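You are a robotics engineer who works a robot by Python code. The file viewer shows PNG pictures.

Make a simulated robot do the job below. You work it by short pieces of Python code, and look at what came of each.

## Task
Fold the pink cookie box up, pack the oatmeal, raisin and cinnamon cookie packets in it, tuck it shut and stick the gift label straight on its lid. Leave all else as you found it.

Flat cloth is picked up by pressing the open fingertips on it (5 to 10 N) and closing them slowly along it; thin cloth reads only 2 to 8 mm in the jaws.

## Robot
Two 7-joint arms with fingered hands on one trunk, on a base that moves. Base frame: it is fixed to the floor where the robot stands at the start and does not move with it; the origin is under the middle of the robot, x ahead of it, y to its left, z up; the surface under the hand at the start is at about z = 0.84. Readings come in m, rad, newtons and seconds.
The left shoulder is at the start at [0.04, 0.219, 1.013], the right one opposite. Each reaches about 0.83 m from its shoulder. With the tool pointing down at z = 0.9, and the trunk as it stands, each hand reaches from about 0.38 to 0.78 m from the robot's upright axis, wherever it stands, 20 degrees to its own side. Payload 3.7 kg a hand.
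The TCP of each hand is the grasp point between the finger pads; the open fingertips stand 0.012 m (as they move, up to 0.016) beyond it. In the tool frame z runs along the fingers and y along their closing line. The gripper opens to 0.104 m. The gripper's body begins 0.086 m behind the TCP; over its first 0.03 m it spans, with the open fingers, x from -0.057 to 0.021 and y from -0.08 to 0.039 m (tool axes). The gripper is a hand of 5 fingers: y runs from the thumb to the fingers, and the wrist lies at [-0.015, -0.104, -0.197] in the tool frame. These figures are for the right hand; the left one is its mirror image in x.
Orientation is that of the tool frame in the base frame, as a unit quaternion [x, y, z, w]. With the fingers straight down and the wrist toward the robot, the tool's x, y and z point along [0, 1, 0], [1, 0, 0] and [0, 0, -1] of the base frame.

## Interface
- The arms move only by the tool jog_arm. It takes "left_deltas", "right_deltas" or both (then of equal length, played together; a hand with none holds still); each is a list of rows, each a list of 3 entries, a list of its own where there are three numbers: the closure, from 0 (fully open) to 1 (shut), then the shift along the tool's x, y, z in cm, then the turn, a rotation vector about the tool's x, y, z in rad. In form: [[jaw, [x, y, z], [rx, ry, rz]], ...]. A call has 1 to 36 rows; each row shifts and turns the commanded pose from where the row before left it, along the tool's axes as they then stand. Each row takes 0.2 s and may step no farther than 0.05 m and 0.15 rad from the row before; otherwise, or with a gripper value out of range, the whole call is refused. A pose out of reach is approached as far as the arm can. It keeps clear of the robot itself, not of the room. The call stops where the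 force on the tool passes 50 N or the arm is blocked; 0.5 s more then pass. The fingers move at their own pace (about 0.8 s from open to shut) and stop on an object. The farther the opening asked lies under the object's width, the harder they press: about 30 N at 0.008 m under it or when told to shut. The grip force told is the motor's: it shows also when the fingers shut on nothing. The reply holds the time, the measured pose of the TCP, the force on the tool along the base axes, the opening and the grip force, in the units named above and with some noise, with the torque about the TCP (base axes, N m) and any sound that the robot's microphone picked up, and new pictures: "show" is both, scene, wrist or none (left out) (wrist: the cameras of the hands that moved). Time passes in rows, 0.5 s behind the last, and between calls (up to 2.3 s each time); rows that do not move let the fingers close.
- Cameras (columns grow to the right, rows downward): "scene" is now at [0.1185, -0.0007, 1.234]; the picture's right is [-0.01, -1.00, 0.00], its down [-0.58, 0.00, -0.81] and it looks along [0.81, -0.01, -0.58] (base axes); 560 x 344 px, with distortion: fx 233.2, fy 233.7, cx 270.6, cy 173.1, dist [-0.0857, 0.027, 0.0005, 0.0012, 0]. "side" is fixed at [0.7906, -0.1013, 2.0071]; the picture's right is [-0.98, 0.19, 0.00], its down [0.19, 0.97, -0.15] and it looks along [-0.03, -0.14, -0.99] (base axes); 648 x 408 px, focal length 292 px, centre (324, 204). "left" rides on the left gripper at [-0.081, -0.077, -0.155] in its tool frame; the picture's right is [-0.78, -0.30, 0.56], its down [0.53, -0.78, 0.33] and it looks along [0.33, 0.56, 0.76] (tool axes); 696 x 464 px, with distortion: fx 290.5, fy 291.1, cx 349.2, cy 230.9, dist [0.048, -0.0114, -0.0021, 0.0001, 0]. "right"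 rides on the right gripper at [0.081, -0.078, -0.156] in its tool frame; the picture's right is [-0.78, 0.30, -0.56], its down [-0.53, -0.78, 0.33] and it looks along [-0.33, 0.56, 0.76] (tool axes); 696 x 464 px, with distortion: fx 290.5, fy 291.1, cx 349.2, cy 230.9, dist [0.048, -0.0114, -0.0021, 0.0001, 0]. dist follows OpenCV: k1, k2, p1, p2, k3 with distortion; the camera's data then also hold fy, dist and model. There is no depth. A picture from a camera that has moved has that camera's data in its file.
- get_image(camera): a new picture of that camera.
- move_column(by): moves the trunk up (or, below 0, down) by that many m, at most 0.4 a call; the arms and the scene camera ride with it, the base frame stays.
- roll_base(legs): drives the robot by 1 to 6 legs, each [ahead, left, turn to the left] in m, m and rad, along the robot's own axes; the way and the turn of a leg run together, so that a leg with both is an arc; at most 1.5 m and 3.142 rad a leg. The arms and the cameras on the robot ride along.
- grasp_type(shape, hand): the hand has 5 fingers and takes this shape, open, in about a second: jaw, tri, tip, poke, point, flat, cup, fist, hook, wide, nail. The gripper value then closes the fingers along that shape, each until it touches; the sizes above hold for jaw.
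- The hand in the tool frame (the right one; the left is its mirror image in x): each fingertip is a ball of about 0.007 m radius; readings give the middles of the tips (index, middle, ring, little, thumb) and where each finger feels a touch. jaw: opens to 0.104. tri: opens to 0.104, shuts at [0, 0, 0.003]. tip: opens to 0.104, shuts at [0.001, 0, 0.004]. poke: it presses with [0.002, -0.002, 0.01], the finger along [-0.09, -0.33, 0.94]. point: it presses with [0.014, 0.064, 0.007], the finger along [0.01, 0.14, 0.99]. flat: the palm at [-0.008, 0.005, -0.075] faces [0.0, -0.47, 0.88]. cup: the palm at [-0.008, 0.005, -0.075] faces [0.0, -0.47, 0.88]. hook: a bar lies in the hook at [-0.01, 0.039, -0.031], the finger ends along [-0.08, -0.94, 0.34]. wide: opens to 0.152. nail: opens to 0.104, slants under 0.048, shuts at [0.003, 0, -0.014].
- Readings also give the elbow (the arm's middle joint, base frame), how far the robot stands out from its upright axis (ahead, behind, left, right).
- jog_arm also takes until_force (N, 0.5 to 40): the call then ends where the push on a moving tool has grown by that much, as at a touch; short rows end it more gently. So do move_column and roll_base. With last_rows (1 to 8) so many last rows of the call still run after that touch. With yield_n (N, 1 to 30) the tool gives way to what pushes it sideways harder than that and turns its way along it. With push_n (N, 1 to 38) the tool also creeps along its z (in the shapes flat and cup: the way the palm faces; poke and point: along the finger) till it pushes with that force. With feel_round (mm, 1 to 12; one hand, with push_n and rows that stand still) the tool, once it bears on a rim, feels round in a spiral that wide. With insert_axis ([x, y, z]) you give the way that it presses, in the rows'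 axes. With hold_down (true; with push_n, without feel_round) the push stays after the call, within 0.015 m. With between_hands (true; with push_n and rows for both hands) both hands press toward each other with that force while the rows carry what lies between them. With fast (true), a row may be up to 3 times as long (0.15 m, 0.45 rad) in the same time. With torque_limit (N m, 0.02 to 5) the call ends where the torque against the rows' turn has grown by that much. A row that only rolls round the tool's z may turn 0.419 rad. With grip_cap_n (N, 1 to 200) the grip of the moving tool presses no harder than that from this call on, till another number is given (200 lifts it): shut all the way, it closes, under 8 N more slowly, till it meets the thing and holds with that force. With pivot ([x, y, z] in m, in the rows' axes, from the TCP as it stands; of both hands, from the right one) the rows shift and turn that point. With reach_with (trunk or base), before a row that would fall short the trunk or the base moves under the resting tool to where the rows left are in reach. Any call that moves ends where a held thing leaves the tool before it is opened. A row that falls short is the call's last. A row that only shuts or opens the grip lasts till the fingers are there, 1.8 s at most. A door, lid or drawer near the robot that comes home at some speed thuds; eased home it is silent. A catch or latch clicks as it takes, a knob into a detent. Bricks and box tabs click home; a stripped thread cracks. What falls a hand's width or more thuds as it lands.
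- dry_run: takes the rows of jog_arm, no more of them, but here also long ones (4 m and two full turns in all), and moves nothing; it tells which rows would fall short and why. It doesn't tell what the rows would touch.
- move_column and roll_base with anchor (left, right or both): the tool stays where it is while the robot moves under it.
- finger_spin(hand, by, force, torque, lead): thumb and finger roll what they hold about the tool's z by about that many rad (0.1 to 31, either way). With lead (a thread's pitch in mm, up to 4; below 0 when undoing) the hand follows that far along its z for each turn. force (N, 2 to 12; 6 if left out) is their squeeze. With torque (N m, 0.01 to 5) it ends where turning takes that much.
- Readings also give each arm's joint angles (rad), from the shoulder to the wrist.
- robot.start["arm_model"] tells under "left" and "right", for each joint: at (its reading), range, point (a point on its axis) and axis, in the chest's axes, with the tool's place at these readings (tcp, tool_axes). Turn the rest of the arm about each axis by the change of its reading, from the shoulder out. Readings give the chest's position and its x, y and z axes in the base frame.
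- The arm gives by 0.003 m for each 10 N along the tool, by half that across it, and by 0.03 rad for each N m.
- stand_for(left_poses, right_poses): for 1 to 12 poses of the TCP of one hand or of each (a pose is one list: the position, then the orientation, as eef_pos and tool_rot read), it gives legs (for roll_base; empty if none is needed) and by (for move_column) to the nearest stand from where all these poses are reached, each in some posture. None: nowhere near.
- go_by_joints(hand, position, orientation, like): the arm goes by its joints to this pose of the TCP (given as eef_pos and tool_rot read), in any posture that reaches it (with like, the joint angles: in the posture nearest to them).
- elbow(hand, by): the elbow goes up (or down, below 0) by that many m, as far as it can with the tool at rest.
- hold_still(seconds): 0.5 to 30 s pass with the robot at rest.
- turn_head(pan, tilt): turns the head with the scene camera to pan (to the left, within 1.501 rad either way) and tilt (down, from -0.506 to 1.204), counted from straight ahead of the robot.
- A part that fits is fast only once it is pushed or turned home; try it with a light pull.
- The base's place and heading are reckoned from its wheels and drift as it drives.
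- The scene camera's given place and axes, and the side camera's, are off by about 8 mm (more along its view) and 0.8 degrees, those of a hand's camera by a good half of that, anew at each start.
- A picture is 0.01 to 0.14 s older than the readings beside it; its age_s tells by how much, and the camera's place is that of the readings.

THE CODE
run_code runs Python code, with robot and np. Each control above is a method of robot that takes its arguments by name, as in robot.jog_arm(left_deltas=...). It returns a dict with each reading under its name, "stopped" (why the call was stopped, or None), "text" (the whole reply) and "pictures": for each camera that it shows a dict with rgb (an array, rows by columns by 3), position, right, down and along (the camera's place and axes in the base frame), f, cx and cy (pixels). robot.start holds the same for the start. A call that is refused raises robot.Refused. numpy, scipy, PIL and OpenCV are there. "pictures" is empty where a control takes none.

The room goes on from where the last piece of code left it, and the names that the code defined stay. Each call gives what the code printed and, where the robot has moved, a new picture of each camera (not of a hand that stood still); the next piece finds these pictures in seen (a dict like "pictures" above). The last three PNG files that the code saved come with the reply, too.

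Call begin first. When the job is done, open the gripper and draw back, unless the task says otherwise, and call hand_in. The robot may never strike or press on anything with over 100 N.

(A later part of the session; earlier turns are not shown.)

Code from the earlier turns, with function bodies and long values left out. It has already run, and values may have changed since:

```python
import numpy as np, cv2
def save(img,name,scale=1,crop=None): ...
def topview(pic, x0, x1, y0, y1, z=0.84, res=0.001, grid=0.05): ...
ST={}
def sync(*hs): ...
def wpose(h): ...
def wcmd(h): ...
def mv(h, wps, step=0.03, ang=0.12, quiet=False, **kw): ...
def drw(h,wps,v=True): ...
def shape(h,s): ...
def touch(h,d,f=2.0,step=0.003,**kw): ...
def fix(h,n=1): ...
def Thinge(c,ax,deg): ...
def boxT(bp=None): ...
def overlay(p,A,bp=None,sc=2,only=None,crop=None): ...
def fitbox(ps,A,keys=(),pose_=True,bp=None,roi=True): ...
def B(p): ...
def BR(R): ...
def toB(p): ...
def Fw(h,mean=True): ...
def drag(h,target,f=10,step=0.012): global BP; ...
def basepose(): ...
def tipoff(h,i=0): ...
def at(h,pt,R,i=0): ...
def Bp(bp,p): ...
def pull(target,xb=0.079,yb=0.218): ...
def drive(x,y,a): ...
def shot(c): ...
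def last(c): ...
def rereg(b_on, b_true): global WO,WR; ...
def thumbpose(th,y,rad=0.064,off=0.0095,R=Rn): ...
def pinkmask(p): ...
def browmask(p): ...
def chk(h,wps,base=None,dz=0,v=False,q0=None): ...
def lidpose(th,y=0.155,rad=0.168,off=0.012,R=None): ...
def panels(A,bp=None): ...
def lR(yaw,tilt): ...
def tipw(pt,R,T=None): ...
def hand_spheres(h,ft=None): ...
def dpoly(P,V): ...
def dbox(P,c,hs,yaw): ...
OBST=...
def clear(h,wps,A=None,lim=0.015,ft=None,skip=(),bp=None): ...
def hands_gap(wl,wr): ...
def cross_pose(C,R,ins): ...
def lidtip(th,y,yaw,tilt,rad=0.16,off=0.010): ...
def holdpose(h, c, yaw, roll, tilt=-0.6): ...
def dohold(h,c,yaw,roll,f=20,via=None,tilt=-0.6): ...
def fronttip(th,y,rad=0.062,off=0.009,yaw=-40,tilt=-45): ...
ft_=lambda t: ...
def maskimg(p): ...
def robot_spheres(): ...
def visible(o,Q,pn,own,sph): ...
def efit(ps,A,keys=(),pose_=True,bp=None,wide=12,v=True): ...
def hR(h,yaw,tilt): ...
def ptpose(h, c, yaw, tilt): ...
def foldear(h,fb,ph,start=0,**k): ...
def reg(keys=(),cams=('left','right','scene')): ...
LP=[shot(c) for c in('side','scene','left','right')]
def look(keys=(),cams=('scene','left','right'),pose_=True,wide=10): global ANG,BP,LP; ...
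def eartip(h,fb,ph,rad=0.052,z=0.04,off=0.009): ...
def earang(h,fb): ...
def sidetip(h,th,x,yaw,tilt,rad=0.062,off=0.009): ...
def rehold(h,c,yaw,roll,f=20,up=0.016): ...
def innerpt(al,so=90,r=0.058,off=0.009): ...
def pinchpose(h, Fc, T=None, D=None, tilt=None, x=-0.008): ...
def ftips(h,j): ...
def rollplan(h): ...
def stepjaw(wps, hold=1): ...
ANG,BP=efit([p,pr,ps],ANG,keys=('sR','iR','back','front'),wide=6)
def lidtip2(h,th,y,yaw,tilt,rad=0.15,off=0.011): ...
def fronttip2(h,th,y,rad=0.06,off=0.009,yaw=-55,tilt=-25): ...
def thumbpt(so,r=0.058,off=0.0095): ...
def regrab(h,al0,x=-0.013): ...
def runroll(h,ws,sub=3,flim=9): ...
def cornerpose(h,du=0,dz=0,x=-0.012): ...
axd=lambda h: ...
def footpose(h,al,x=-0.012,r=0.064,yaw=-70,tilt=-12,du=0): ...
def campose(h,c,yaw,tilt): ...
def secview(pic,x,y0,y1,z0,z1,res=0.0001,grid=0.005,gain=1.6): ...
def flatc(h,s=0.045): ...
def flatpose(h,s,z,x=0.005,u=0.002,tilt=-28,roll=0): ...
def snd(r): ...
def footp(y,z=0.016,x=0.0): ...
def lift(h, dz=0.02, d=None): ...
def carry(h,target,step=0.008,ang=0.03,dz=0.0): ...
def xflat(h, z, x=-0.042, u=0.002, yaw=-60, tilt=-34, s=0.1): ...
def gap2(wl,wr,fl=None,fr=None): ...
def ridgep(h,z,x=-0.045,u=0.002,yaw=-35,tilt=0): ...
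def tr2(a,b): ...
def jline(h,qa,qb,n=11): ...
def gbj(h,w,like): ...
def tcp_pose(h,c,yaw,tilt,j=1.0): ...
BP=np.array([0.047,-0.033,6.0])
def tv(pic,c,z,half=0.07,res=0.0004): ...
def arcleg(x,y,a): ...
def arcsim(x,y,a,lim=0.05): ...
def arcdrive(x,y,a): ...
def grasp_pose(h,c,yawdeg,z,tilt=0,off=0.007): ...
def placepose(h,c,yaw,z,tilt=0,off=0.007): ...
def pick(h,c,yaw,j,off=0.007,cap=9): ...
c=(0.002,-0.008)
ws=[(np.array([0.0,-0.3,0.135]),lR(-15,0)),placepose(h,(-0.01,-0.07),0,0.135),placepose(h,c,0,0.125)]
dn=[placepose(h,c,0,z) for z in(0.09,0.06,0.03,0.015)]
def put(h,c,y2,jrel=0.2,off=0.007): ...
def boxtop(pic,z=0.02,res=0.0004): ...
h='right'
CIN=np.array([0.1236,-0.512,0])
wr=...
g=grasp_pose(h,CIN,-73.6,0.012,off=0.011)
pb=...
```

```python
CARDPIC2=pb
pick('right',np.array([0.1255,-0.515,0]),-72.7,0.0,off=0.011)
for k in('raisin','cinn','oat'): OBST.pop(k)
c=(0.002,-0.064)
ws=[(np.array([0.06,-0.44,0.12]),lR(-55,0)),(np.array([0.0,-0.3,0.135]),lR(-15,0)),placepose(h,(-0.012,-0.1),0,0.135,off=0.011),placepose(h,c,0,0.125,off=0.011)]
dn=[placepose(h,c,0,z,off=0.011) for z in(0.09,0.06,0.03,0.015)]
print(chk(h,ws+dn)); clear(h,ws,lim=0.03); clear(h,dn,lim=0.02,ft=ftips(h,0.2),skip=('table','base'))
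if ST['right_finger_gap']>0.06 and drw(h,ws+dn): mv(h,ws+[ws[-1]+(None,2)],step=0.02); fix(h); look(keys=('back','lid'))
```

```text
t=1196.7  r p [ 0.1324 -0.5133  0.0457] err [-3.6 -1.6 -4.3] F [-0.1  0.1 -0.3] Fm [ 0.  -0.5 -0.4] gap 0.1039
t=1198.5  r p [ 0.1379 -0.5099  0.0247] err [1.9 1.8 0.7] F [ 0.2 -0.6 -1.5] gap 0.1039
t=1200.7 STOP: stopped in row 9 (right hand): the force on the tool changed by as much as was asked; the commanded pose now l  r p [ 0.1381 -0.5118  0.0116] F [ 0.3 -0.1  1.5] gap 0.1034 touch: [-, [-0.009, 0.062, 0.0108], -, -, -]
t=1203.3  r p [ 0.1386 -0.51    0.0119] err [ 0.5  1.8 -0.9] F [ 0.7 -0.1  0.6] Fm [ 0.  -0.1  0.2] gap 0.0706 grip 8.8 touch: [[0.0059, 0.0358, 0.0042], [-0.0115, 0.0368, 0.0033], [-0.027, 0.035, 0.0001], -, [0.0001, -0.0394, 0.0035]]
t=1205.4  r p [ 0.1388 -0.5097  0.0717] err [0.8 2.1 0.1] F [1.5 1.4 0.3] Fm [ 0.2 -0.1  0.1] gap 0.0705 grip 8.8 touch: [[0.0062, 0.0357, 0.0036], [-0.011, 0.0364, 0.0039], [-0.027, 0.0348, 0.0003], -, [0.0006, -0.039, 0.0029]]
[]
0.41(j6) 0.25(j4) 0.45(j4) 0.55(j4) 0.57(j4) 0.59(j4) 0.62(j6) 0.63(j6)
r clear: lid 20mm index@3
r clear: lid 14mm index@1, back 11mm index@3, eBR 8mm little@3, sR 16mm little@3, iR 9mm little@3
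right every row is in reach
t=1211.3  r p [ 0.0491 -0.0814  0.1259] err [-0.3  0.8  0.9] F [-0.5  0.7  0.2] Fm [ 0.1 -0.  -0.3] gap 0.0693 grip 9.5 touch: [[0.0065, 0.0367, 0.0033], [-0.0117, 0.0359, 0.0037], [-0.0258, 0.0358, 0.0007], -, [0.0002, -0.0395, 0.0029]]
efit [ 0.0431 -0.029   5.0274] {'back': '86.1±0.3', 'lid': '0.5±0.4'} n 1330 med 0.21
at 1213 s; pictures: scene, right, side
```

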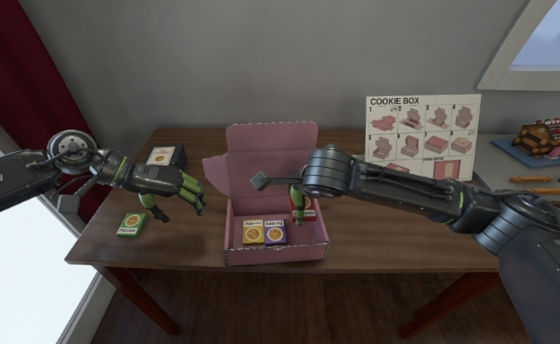

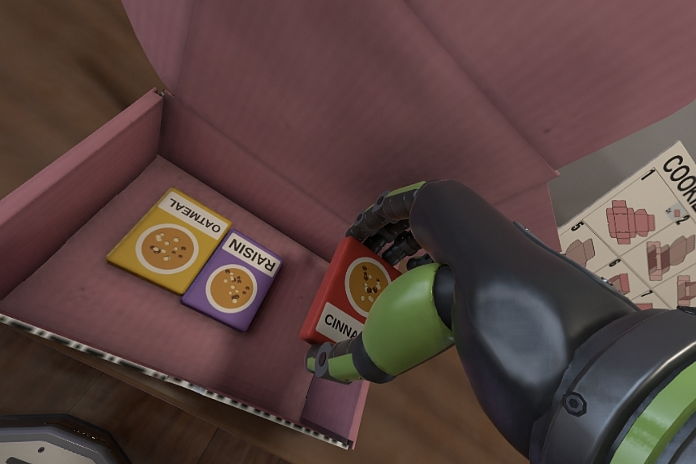

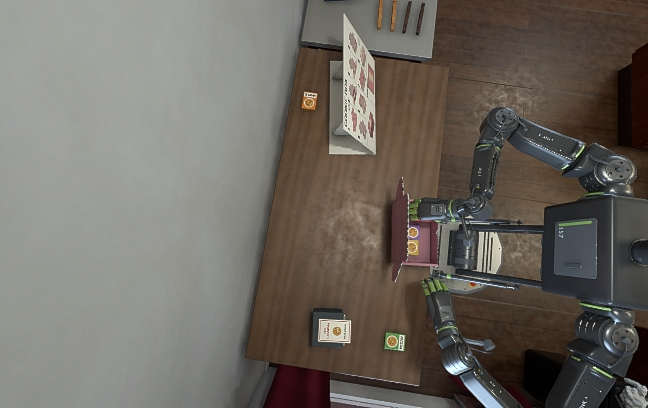

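```python
ok=put('right',(0.003,-0.064),-0.058,off=0.014)
look(keys=('back','lid','front','sL','sR','dL','dR','tuck'))
save(boxtop(LP[2]),'a.png',1)
```

```text
t=1215.1  r p [ 0.048  -0.0789  0.0282] err [-2.5 -0.3  0.2] F [ 0.3 -0.1 -0.9] gap 0.0708 grip 8.8 touch: [[0.0068, 0.0352, 0.0042], [-0.0114, 0.0359, 0.0034], [-0.027, 0.0352, 0.0001], -, [0.0004, -0.0397, 0.003]]
t=1218.0 STOP: stopped in row 9 (right hand): the force on the tool changed by as much as was asked; the commanded pose now l  r p [ 0.0522 -0.0786  0.0158] F [-0.5  0.2 -0.2] gap 0.0694 grip 8.7 touch: [[0.0065, 0.0372, 0.0041], [-0.0103, 0.0366, 0.0063], [-0.0271, 0.0357, -0.0005], -, [0.0007, -0.0396, 0.0028]]
[] [ 0.0047 -0.0502  0.0158]
t=1219.1  r p [ 0.0531 -0.0717  0.0148] err [-0.9  0.5 -1.7] F [-0.8  0.1 -0.6] Fm [-0.2 -0.5  0. ] gap 0.0694 grip 8.5 touch: [[0.0072, 0.0362, 0.0046], [-0.0103, 0.0363, 0.0028], [-0.0269, 0.0347, -0.0003], -, [0.0012, -0.0399, 0.002]]
t=1221.0  r p [ 0.053  -0.0717  0.0147] err [-1.   0.5 -1.8] F [-0.6  0.2  0.6] Fm [ 0.2 -0.2  0.3] gap 0.0826
[]
t=1223.4  r p [ 0.0501 -0.0712  0.1289] err [ 2.1  1.  -2.6] F [ 0.4  0.4 -0.8] gap 0.0842
[]
efit [ 0.0431 -0.0308  4.9471] {'back': '86.8±0.3', 'lid': '-1.1±0.5', 'front': '88.5±0.1', 'sL': '88.7±0.2', 'sR': '85.0±0.4', 'dL': '-14.9±0.6', 'dR': '1.7±7.2', 'tuck': '2.7±0.8'} n 1384 med 0.29
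at 1223 s; pictures: scene, right, side, a.png
```

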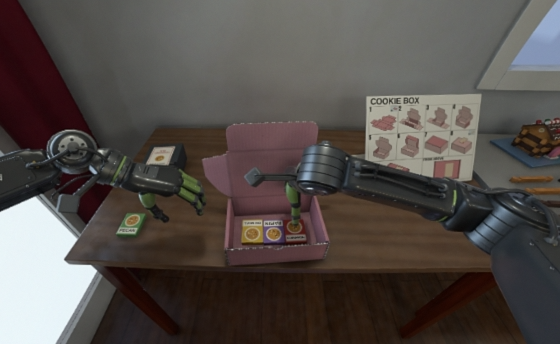

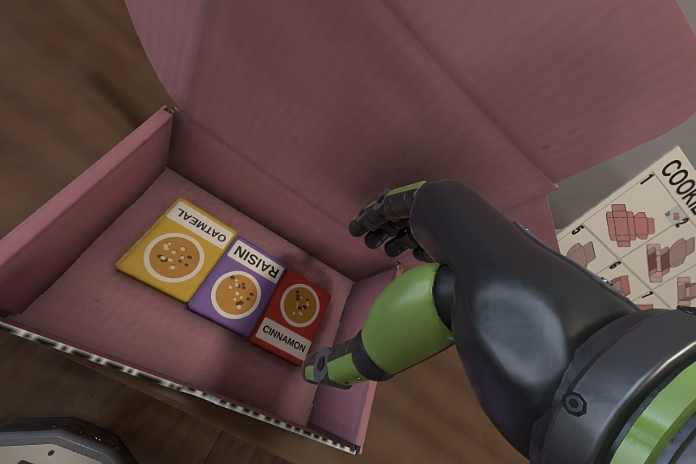

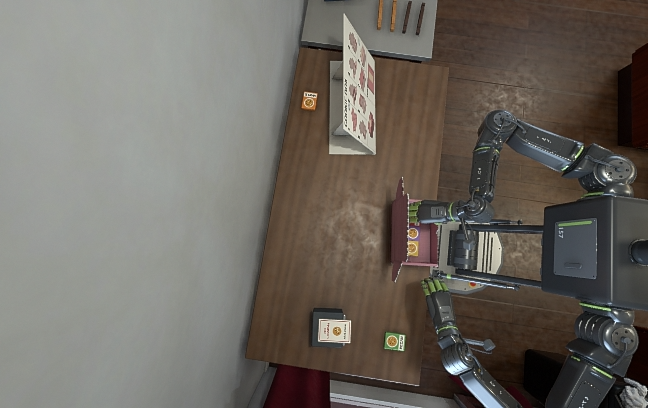

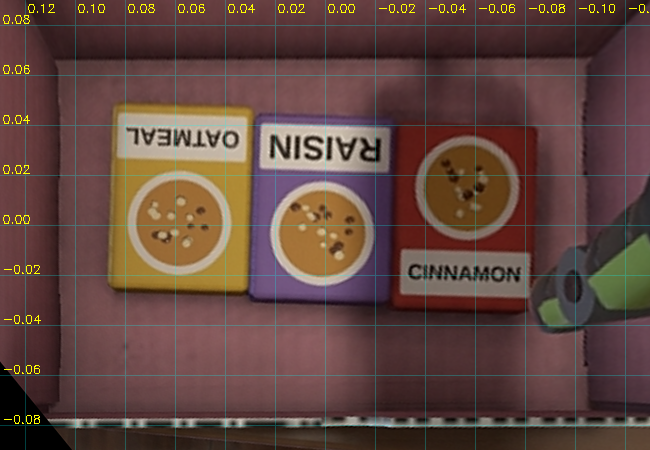

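```python
h='right'; ANG['dR']=1
p,R=wcmd(h); w=[(np.array([-0.02,-0.08,0.17]),BR(lR(45,0)),0.0),(B((-0.06,-0.035,0.16)),BR(lR(85,0)),0.0)]
print(chk(h,w)); clear(h,w,ft=ftips(h,0),lim=0.02); print([gap2(wpose('left'),a) for a in w])
mv('left',[(np.array([0.0,0.26,0.17]),hR('left',-85,-30),0.0)])
mv(h,w); shape('right','tip'); shape('left','point')
PK={'pk':(tuple(B((0.007,0.001,0.011))),(0.042,0.086,0.009),BP[2])}; OBST.update(PK)
for c,yaw,roll in(((-0.052,-0.03),90,0),((-0.052,-0.03),90,-6),((-0.05,-0.03),90,-4)):
    w=holdpose('right',c,yaw,roll,0); print(c,yaw,roll,chk('right',[w])); clear('right',[w],skip=('table','base'),lim=0.02)
def dusttip(h,th,rad=0.05,s=0.058,off=0.009,yaw=-92,tilt=-35,lid=None):
    n='L' if h=='left' else 'R'; a=np.radians(ANG['back']); l=np.radians(ANG['back']+ANG['lid'] if lid is None else lid); t=np.radians(th)
    H=np.array([0.0765+0.0775*np.cos(a),0.11,0.0775*np.sin(a)+0.001]); up=np.array([np.cos(l),0,np.sin(l)]); fw=np.array([-np.sin(l),0,np.cos(l)]); ey=np.array([0,1.,0])
    c=H+s*up+rad*(np.cos(t)*ey+np.sin(t)*fw)+off*(np.sin(t)*ey-np.cos(t)*fw)
    return ptpose(h,c,yaw,tilt)
wh=holdpose('right',(-0.052,-0.03),90,-4,0)
for th in(-15,0,30,60,90,115):
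    A=dict(ANG); A['dL']=th; w=dusttip('left',th); print(th,chk('left',[w]),gap2(w,wh),end=' '); clear('left',[w],A,lim=0.03)
```

```text
0.38(j4) 0.69(j4)
r clear: ok
['142mm index/index', '124mm index/index']
t=1225.3  l p [-0.0027  0.2584  0.1683] err [-2.7 -1.6 -1.7] F [-0.5 -0.4 -0.7] gap 0.1036
t=1228.3  r p [-0.0135 -0.0716  0.1572] err [ 0.1 -0.8 -2.8] F [ 0.4  0.4 -0.3] gap 0.0983
(-0.052, -0.03) 90 0 0.88(j4)
r clear: pk 9mm thumb@0, front 9mm thumb@0, eFR 17mm thumb@0, iR 14mm thumb@0
(-0.052, -0.03) 90 -6 0.82(j6)
r clear: pk 8mm thumb@0, front 16mm thumb@0, eFR 17mm thumb@0, iR 14mm thumb@0
(-0.05, -0.03) 90 -4 0.84(j6)
r clear: pk 6mm thumb@0, front 15mm thumb@0, eFR 17mm thumb@0, iR 14mm thumb@0
-15 0.47(j4) 174mm index/palm l clear: dL -3mm index@0
0 0.55(j6) 170mm index/palm l clear: dL 1mm index@0
30 0.67(j6) 157mm index/palm l clear: dL 0mm index@0
60 0.78(j6) 136mm index/palm l clear: dL -1mm index@0
90 0.87(j6) 111mm index/palm l clear: dL -2mm index@0
115 0.91(j6) 92mm index/palm l clear: lid 25mm ring@0, dL -2mm index@0
at 1231 s; pictures: scene, right, left, side
```

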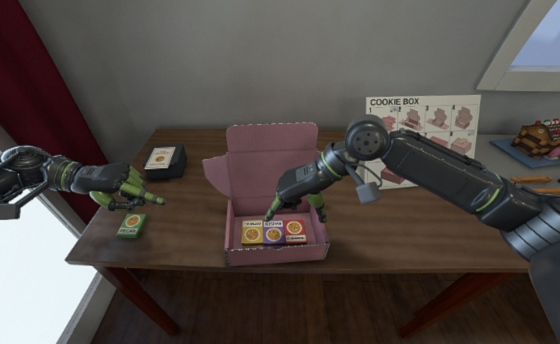

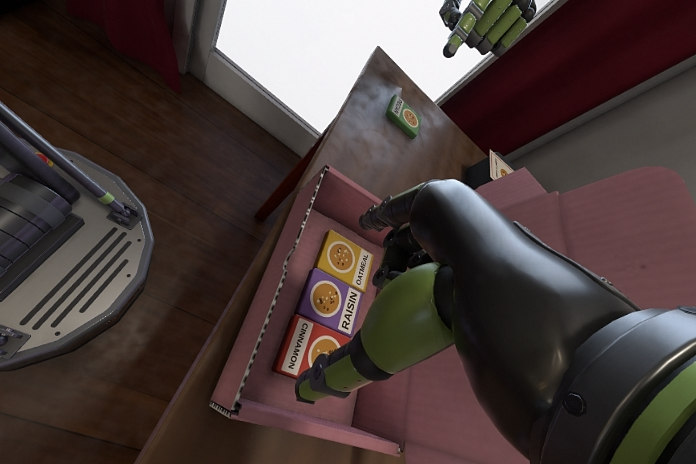

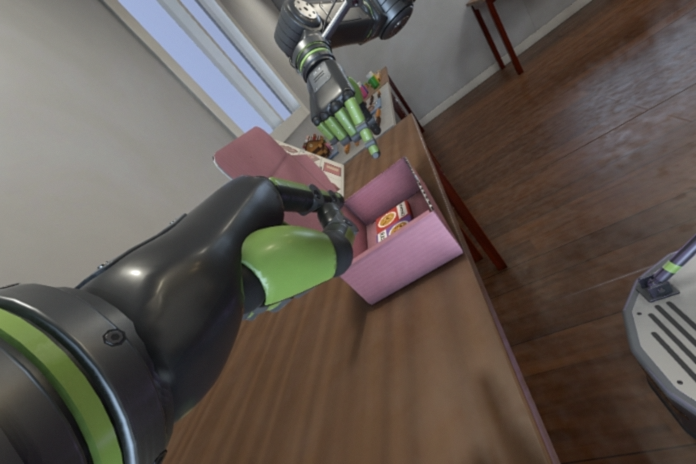

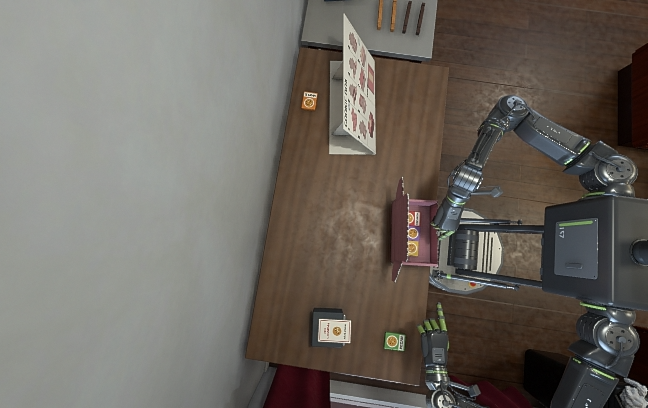

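```python
r=dohold('right',(-0.051,-0.02),90,-4,f=26,tilt=0)
look(keys=('back','lid','dL'))
h='left'; sync(h)
pre=[ptpose(h,(0.05,0.235,0.16),-90,-35),ptpose(h,(0.125,0.215,0.15),-92,-35),dusttip(h,-15,off=0.022)]
print(chk(h,pre)); clear(h,pre,lim=0.03); assert drw(h,pre+[dusttip(h,t) for t in(0,30,60,90,115)])
mv(h,pre)
for th,lid in((5,89),(25,91),(45,91),(65,90),(85,88)):
    w=dusttip(h,th,lid=lid); r=mv(h,[w,w+(None,1)],step=0.008)
    if r['stopped'] or np.linalg.norm(Fw(h))>6: break
ANG['dL']=82; ANG['back']=89; ANG['lid']=2
look(keys=('back','lid','dL'),wide=14)
save(overlay(LP[0],ANG,sc=4,crop=(140,90,400,290)),'b.png',1)
```

```text
r clear: pk 7mm thumb@2
t=1235.1 STOP: stopped in row 7 (right hand): the force on the tool changed by as much as was asked; the commanded pose now l  r p [-0.0079 -0.0515  0.0111] F [-1.2  1.   1.3] gap 0.0966 touch: [[-0.0001, 0.0581, 0.0087], -, -, -, [-0.0004, -0.0595, 0.0084]]
t=1236.9  r p [-0.0078 -0.0517  0.0094] F [-2.3 -3.9 24.8] Fm [-0.6 -3.6 20.8] gap 0.0940 touch: [[0.0003, 0.0585, 0.0072], -, -, -, [-0.0041, -0.0659, 0.0069]]
efit [ 0.0425 -0.0297  4.9102] {'back': '86.3±0.3', 'lid': '-1.1±0.5', 'dL': '-13.3±0.5'} n 1071 med 0.36
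0.56(j6) X0.024/0.33(j4) X0.005/0.20(j4)
l clear: dL 11mm index@2
left left hand would fall short: row 2, 3 (row 2: the arm is stretched; short by 0.022 m and 0.017 rad; another posture of the arm reaches the last pose; with reach_with the robot looks for a place from which the rows are in reach)
Traceback (most recent call last):
  File "code171", line 5, in <module>
    print(chk(h,pre)); clear(h,pre,lim=0.03); assert drw(h,pre+[dusttip(h,t) for t in(0,30,60,90,115)])
                                                     ~~~^^^^^^^^^^^^^^^^^^^^^^^^^^^^^^^^^^^^^^^^^^^^^^^
AssertionError
at 1240 s; pictures: scene, right, side
```

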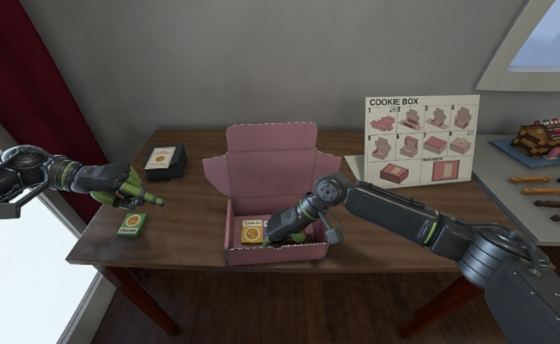

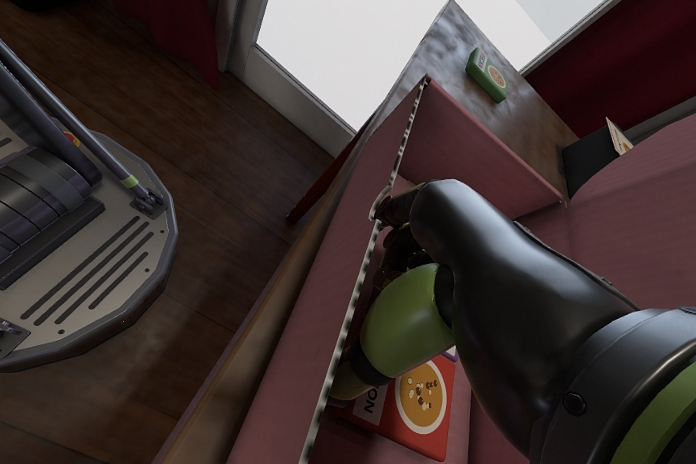

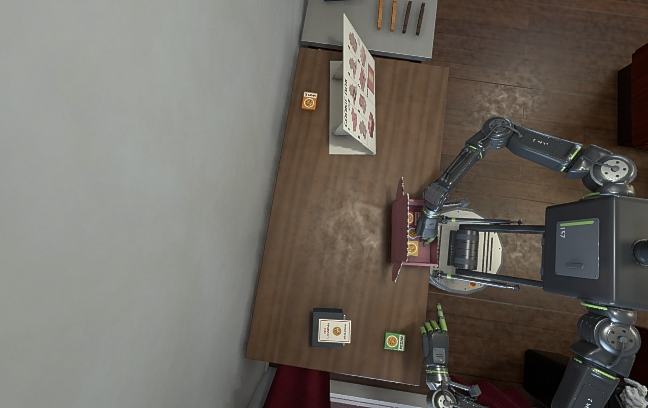

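```python
pre=[ptpose(h,(0.05,0.225,0.16),-75,-32),ptpose(h,(0.12,0.205,0.15),-75,-32),dusttip(h,-13,off=0.024,rad=0.052,yaw=-75,tilt=-32)]
arcd=[dusttip(h,th,lid=lid,yaw=yw,tilt=-32,off=o) for th,lid,yw,o in((5,89,-78,0.012),(25,91,-82,0.01),(45,91,-86,0.009),(65,90,-88,0.009),(85,88,-88,0.009))]
print(chk(h,pre+arcd)); clear(h,pre,lim=0.03)
def dopush(h,ws,flim=6,step=0.008):
    for w in ws:
        r=mv(h,[w,w[:2]+(None,1)],step=step)
        if snd(r): print(snd(r))
        if r['stopped'] or np.linalg.norm(Fw(h))>flim: return False
    return True
if drw(h,pre+arcd):
    mv(h,pre); ok=dopush(h,arcd)
    ANG['dL']=82; ANG['back']=89; ANG['lid']=2
    look(keys=('back','lid','dL'),wide=14)
    save(overlay(LP[0],ANG,sc=4,crop=(140,90,400,290)),'b.png',1)
```

```text
1.01(j6) 0.88(j6) 1.00(j6) 0.99(j6) 0.93(j6) 0.89(j6) 0.89(j6) 0.95(j6)
l clear: dL 5mm index@2
left every row is in reach
t=1244.5  l p [0.1469 0.1893 0.1012] err [1.8 0.3 1.3] F [ 0.7 -0.4 -0.1] gap 0.0000
t=1246.1  l p [0.1169 0.1921 0.1015] err [ 0.5 -0.  -1.4] F [1.3 0.6 0.4] gap 0.0960 touch: [[-0.0208, 0.0602, -0.0308], -, -, -, -]
t=1247.5  l p [0.0985 0.1889 0.1029] err [-0.1 -0.1  0.1] F [1.  0.4 0. ] gap 0.0000 touch: [[-0.0203, 0.0626, 0.0005], -, -, -, -]
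t=1248.8  l p [0.0874 0.1811 0.1019] err [ 1.2  1.6 -0.6] F [ 1.6  2.7 -0.7] gap 0.0959 touch: [[-0.018, 0.0661, 0.0062], -, -, -, -]
t=1249.9  l p [0.0789 0.1669 0.1032] err [1.2 1.  0.2] F [ 2.6  2.7 -1.2] gap 0.0959 touch: [[-0.019, 0.0677, 0.0053], -, -, -, -]
t=1251.2  l p [0.0741 0.1503 0.1058] err [0.5 0.8 1.1] F [ 1.1  3.7 -1.9] gap 0.0000 touch: [[-0.0155, 0.0716, 0.004], -, -, -, -]
efit [ 0.0435 -0.0297  5.295 ] {'back': '91.8±0.3', 'lid': '1.7±0.4', 'dL': '87.8±0.4'} n 1050 med 0.41
at 1252 s; pictures: scene, left, side, b.png
```

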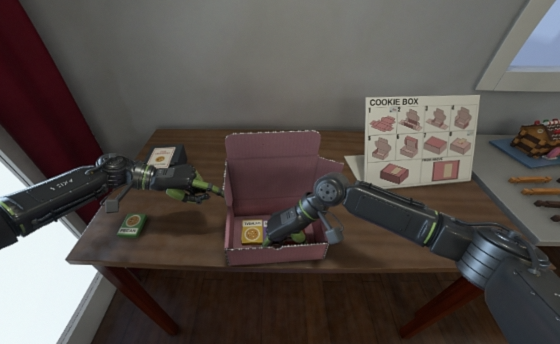

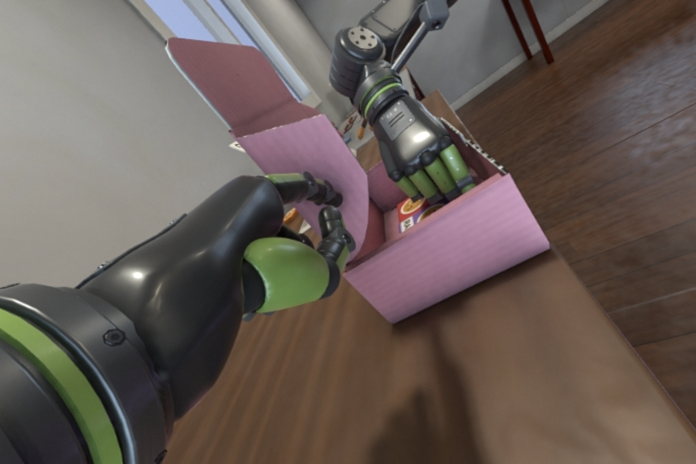

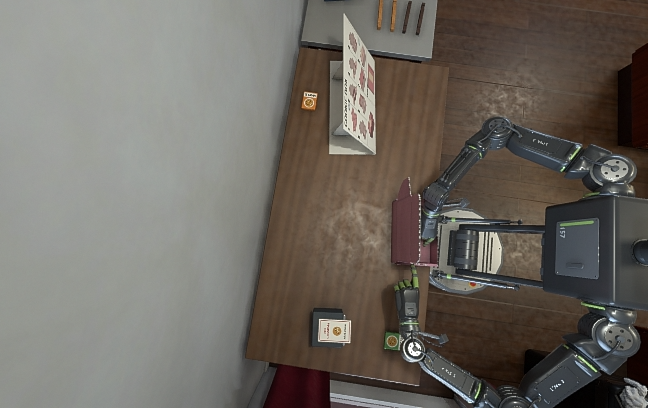

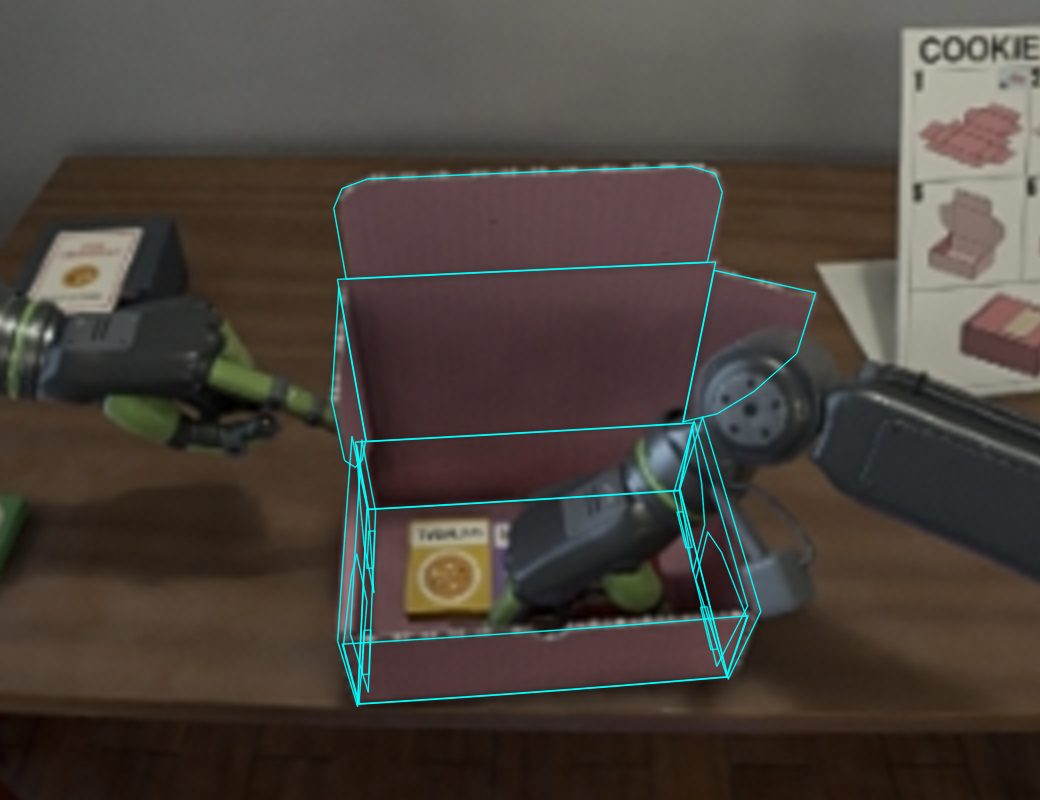

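```python
ws=[dusttip(h,th,lid=lid,yaw=-86,tilt=-32) for th,lid in((100,92.5),(110,92),(118,91.5))]
clear(h,ws,skip=('dL',),lim=0.02); ok=dopush(h,ws,flim=7)
ANG['dL']=115; look(keys=('back','lid','dL'),wide=12)
back=[dusttip(h,th,lid=92,yaw=-86,tilt=-32,off=o) for th,o in((100,0.009),(85,0.012),(75,0.035))]
mv(h,back,step=0.008)
ANG['dL']=92; look(keys=('back','lid','dL'),wide=12)
save(overlay(LP[0],ANG,sc=4,crop=(140,90,400,290)),'b.png',1); save(overlay(LP[1],ANG,sc=2,crop=(120,0,600,360)),'a.png',1)
```

```text
l clear: ok
t=1255.1  l p [0.0597 0.1363 0.1011] err [0.6 0.7 0.2] F [ 0.   1.8 -0.8] gap 0.0000 touch: [[-0.0112, 0.0694, 0.0056], -, -, -, -]
t=1256.1  l p [0.0622 0.127  0.1025] err [1.1 0.1 1.1] F [-0.5  1.7 -0.4] gap 0.0961 touch: [[-0.0102, 0.0683, 0.0051], -, -, -, -]
t=1256.8  l p [0.0662 0.1205 0.1019] err [2.3 0.2 0. ] F [-1.1  1.9  0.5] gap 0.0961 touch: [[-0.01, 0.0694, 0.0056], -, -, -, -]
efit [ 0.0433 -0.0293  4.9564] {'back': '90.9±0.2', 'lid': '0.0±0.3', 'dL': '117.4±0.4'} n 1133 med 0.39
t=1260.8  l p [0.0683 0.1832 0.1013] err [-0.8 -0.2 -0.5] F [-0.2 -0.2  0. ] gap 0.0961
efit [ 0.0435 -0.0302  5.1908] {'back': '91.0±0.2', 'lid': '-0.5±0.3', 'dL': '84.7±0.4'} n 1068 med 0.35
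at 1262 s; pictures: scene, left, side, b.png, a.png
```

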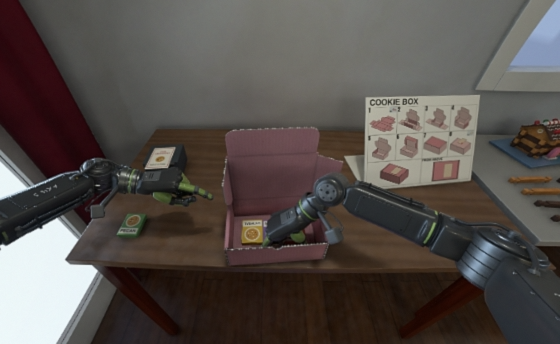

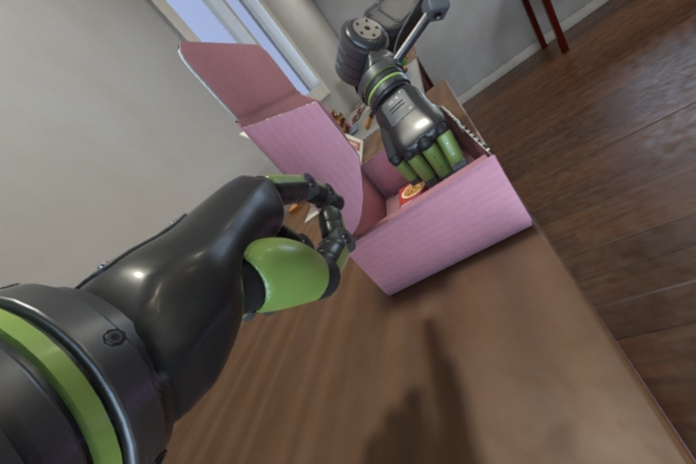

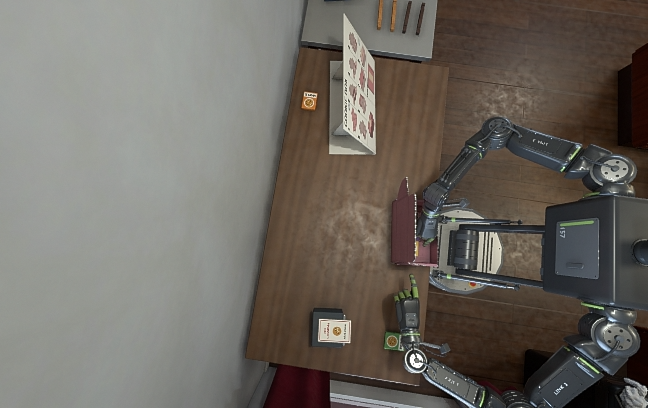

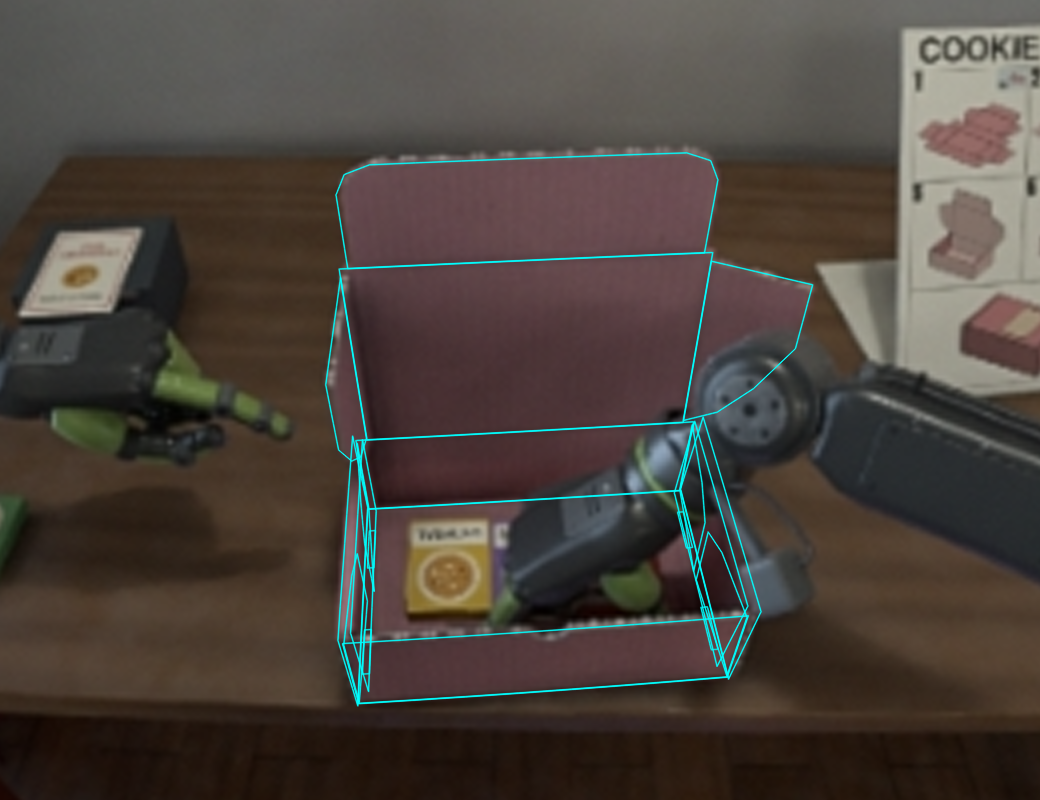

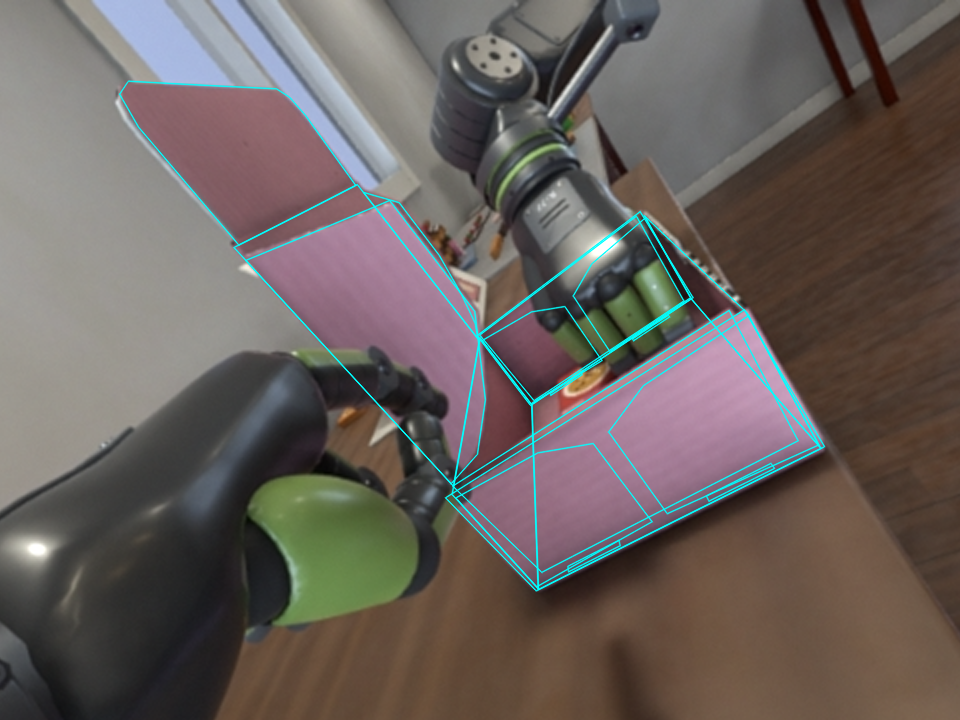

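```python
ws=[dusttip(h,th,lid=91,yaw=-86,tilt=-32) for th in(88,105,118,124.5)]
ok=dopush(h,ws,flim=7)
ANG['dL']=123; look(keys=('back','lid','dL'),wide=8)
back=[dusttip(h,th,lid=91,yaw=-86,tilt=-32,off=o) for th,o in((108,0.009),(92,0.012),(80,0.035))]
mv(h,back,step=0.006)
ANG['dL']=92; look(keys=('back','lid','dL'),wide=8)
save(overlay(LP[0],ANG,sc=6,crop=(200,110,300,270)),'b.png',1)
```

```text
t=1264.9  l p [0.064  0.1454 0.1014] err [ 1.9 -0.6 -0.9] F [0.8 0.9 0.6] gap 0.0961 touch: [[-0.0152, 0.0677, 0.0043], -, -, -, -]
t=1266.1  l p [0.0622 0.1314 0.1013] err [-0.3  0.4 -1. ] F [-0.1  1.  -0.2] gap 0.0961 touch: [[-0.0108, 0.0685, 0.0046], -, -, -, -]
t=1267.4  l p [0.0657 0.1216 0.1012] err [-0.1  1.6 -1.1] F [-1.4  1.8 -0.1] gap 0.0000 touch: [[-0.0111, 0.0701, 0.0053], -, -, -, -]
t=1268.3  l p [0.0678 0.1162 0.1015] err [-0.6  1.4 -0.9] F [0.  1.4 0.3] gap 0.0959 touch: [[-0.0103, 0.0681, 0.0048], -, -, -, -]
efit [ 0.0435 -0.0301  5.287 ] {'back': '92.2±0.3', 'lid': '-3.0±0.4', 'dL': '124.8±0.5'} n 1070 med 0.33
t=1273.6  l p [0.0646 0.1804 0.1023] err [ 0.8  1.6 -0.1] F [-0.6  0.4 -0.6] gap 0.0000
efit [ 0.0436 -0.0303  5.3275] {'back': '92.1±0.3', 'lid': '-3.1±0.4', 'dL': '95.0±0.4'} n 1074 med 0.37
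at 1274 s; pictures: scene, left, side, b.png
```

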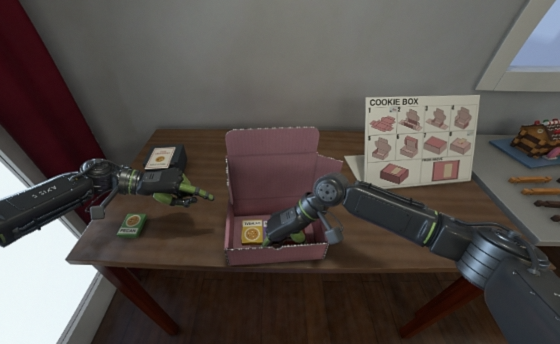

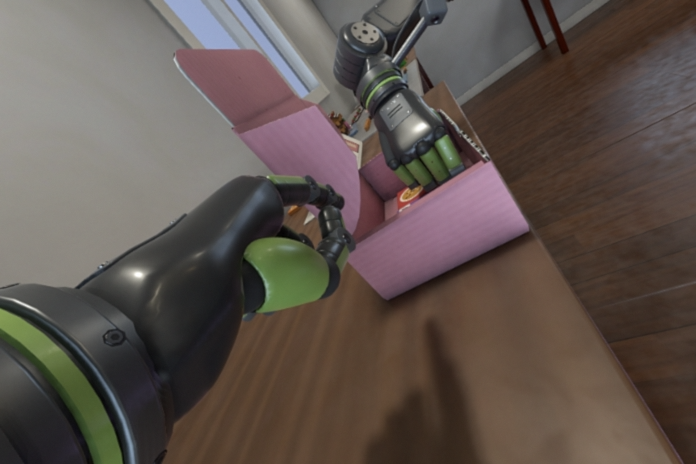

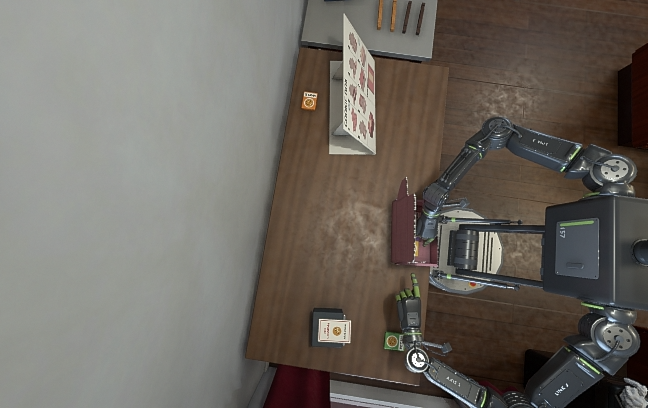

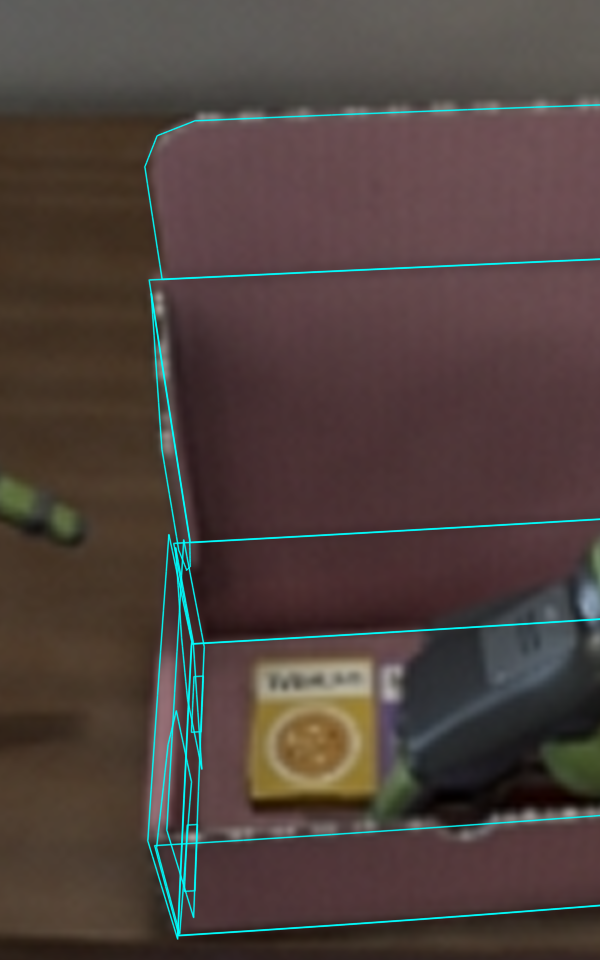

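```python
r=lift('right',0.02); p,R=wcmd('right')
w=[(p+[0,0,0.10],R),(np.array([-0.03,-0.24,0.14]),hR('right',-80,-25))]
print(chk('right',w)); clear('right',w,lim=0.02); assert drw('right',w); mv('right',w)
w=[(np.array([-0.03,0.19,0.14]),hR('left',-80,-15))]; mv('left',w)
shape('right','point'); shape('left','tip')
for c,yaw,roll in(((-0.051,0.0),90,0),((-0.051,-0.02),90,0),((-0.051,-0.02),84,0),((-0.049,-0.02),84,3),((-0.049,0.02),84,3),((-0.049,-0.03),82,2)):
    w=holdpose('left',c,yaw,roll,0); print(c,yaw,roll,chk('left',[w]),gap2(w,dusttip('right',122,yaw=-86,tilt=-32))); clear('left',[w,(w[0]+[0,0,0.05],w[1]),(w[0]+[0,0,0.11],w[1])],skip=('table','base'),lim=0.025)
```

```text
t=1277.5  r p [-0.0087 -0.0541  0.0291] F [-0.1 -0.7 -1. ] gap 0.0893
0.73(j6) 0.66(j4)
r clear: ok
right every row is in reach
t=1281.1  r p [-0.0295 -0.2385  0.1389] err [ 0.5  1.5 -1.1] F [-0.3  0.8  0.1] gap 0.0902
t=1282.5  l p [-0.0267  0.1908  0.1375] err [ 3.3  0.8 -2.5] F [-0.4 -0.3 -0.3] gap 0.0000
(-0.051, 0.0) 90 0 0.28(j7) 61mm palm/index
l clear: pk 7mm index@0, front 10mm thumb@0, dL -8mm wrist@0
(-0.051, -0.02) 90 0 0.25(j7) 47mm palm/index
l clear: pk 7mm index@0, front 10mm thumb@0, dL -5mm wrist@0
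(-0.051, -0.02) 84 0 0.21(j7) 49mm palm/index
l clear: pk 1mm index@0, front 6mm thumb@0, dL 6mm wrist@0
(-0.049, -0.02) 84 3 0.29(j7) 49mm palm/index
l clear: pk -1mm index@0, front 5mm thumb@0, dL 14mm wrist@0
(-0.049, 0.02) 84 3 0.26(j7) 80mm palm/index
l clear: pk -0mm index@0, front 5mm thumb@0, dL 13mm wrist@0
(-0.049, -0.03) 82 2 0.28(j7) 43mm palm/index
l clear: pk -3mm index@0, front 5mm thumb@0, dL 17mm wrist@0, eFR 16mm index@0, sR 23mm index@0, iR 16mm index@0
at 1285 s; pictures: scene, right, left, side
```

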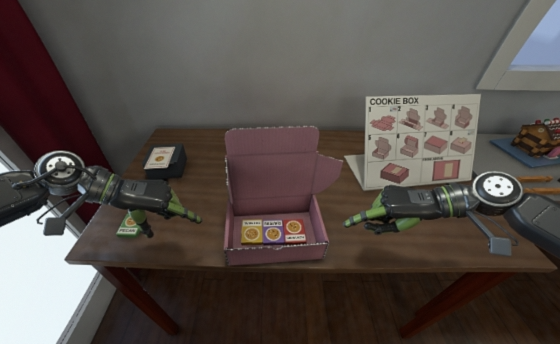

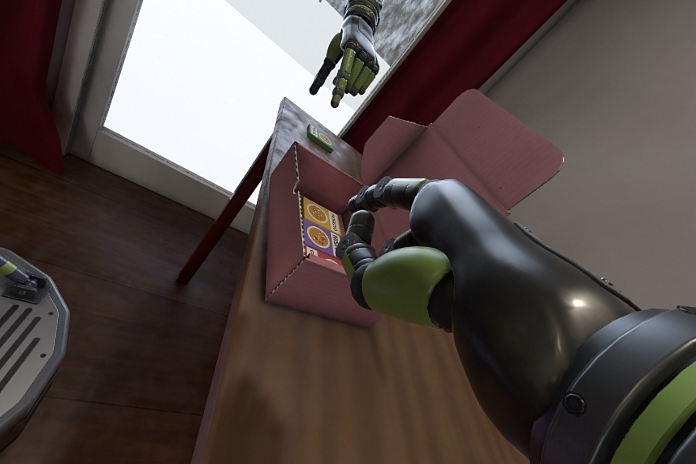

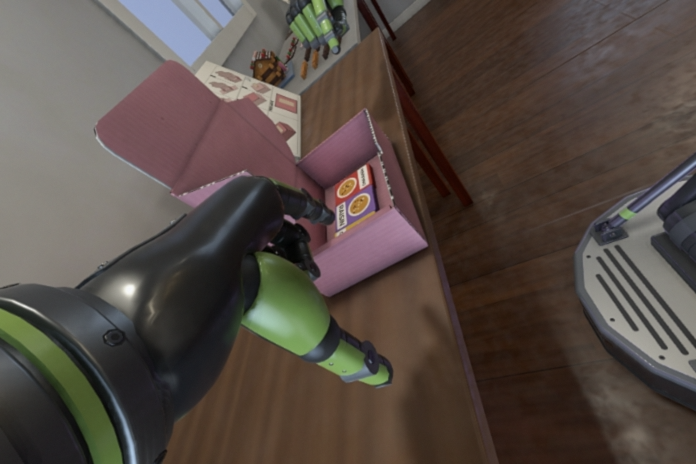

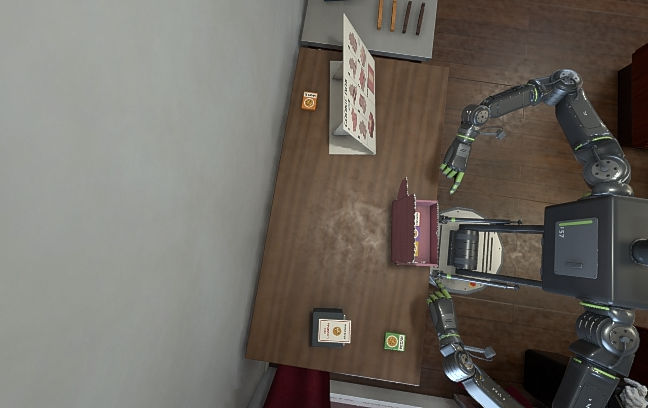

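```python
look(keys=('back','lid','dL','dR','front'))
w=holdpose('left',(-0.052,-0.012),85,2,0)
r=dohold('left',(-0.052,-0.012),85,2,f=26,tilt=0,via=[(B((-0.07,0.08,0.135)),w[1])])
look(keys=('back','lid','dL','dR'))
h='right'; sync(h)
pre=[ptpose(h,(0.05,0.225,0.16),-75,-32),ptpose(h,(0.11,0.205,0.15),-75,-32),dusttip(h,0,off=0.022,rad=0.052,yaw=-76,tilt=-32)]
arcd=[dusttip(h,th,lid=lid,yaw=yw,tilt=-32,off=o) for th,lid,yw,o in((12,91,-78,0.012),(28,92,-82,0.01),(45,93,-86,0.009),(65,93,-88,0.009),(85,93,-88,0.009))]
print(chk(h,pre+arcd)); clear(h,pre,lim=0.04)
if drw(h,pre+arcd):
    mv(h,pre); ok=dopush(h,arcd)
    ANG['dR']=85
    look(keys=('back','lid','dR','dL'),wide=12)
    save(overlay(LP[0],ANG,sc=4,crop=(140,90,400,290)),'b.png',1)
```

```text
efit [ 0.0439 -0.0296  5.2144] {'back': '91.7±0.3', 'lid': '-2.5±0.4', 'dL': '94.8±0.4', 'dR': '1.1±0.4', 'front': '88.7±0.1'} n 1514 med 0.32
l clear: pk 3mm index@3, front 3mm thumb@3, dL 10mm wrist@3
t=1296.2 STOP: stopped in row 7 (left hand): the force on the tool changed by as much as was asked; the commanded pose now li  l p [-0.0088 -0.0493  0.0118] F [-0.2 -0.1  0.9] gap 0.0912 touch: [[-0.0011, 0.0595, 0.0092], -, -, -, -]
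t=1298.0  l p [-0.0088 -0.0498  0.009 ] F [-1.4  4.1 26.5] Fm [-1.2  3.8 20.4] gap 0.0901 touch: [[-0.0032, 0.063, 0.007], -, -, -, [-0.001, -0.0639, 0.0058]]
efit [ 0.0424 -0.0316  5.566 ] {'back': '91.6±0.5', 'lid': '-1.9±0.6', 'dL': '94.7±1.3', 'dR': '1.8±0.6'} n 853 med 0.34
0.41(j6) X0.004/0.17(j4) 0.43(j6) 0.43(j6) 0.39(j6) 0.36(j6) 0.37(j6) 0.41(j6)
r clear: dR 12mm index@2
right every row is in reach
t=1304.1  r p [ 0.1591 -0.2384  0.101 ] err [-0.8 -0.9 -3. ] F [ 0.5 -1.3  1.3] gap 0.0000
t=1305.5  r p [ 0.1403 -0.2378  0.1023] err [ 0.5  1.1 -1.8] F [ 0.5 -0.7  0.8] gap 0.0958 touch: [[0.0209, 0.0583, -0.0227], -, -, -, -]
t=1306.7  r p [ 0.1296 -0.2383  0.1004] err [ 3.2 -0.9 -3.1] F [ 3.  -0.3  0.2] gap 0.0958 touch: [[0.0178, 0.0648, 0.0031], -, -, -, -]
t=1307.7  r p [ 0.1168 -0.2316  0.1014] err [ 2.6 -0.8 -1.1] F [ 3.7 -1.6 -0.3] gap 0.0958 touch: [[0.0173, 0.0663, 0.006], -, -, -, -]
t=1309.1  r p [ 0.103  -0.2198  0.1   ] err [ 0.7 -0.7 -1.8] F [ 1.8 -1.7  0.1] gap 0.0000 touch: [[0.0202, 0.0698, 0.0037], -, -, -, -]
t=1310.2  r p [ 0.0946 -0.2041  0.1005] err [ 1.3 -0.2 -0.9] F [ 1.6 -1.7  0.9] gap 0.0000 touch: [[0.0189, 0.0688, 0.0049], -, -, -, -]
efit [ 0.0429 -0.0306  4.9147] {'back': '100.7±0.4', 'lid': '-15.1±0.6', 'dR': '82.3±0.5', 'dL': '90.8±1.5'} n 793 med 0.49
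at 1311 s; pictures: scene, right, left, side, b.png
```

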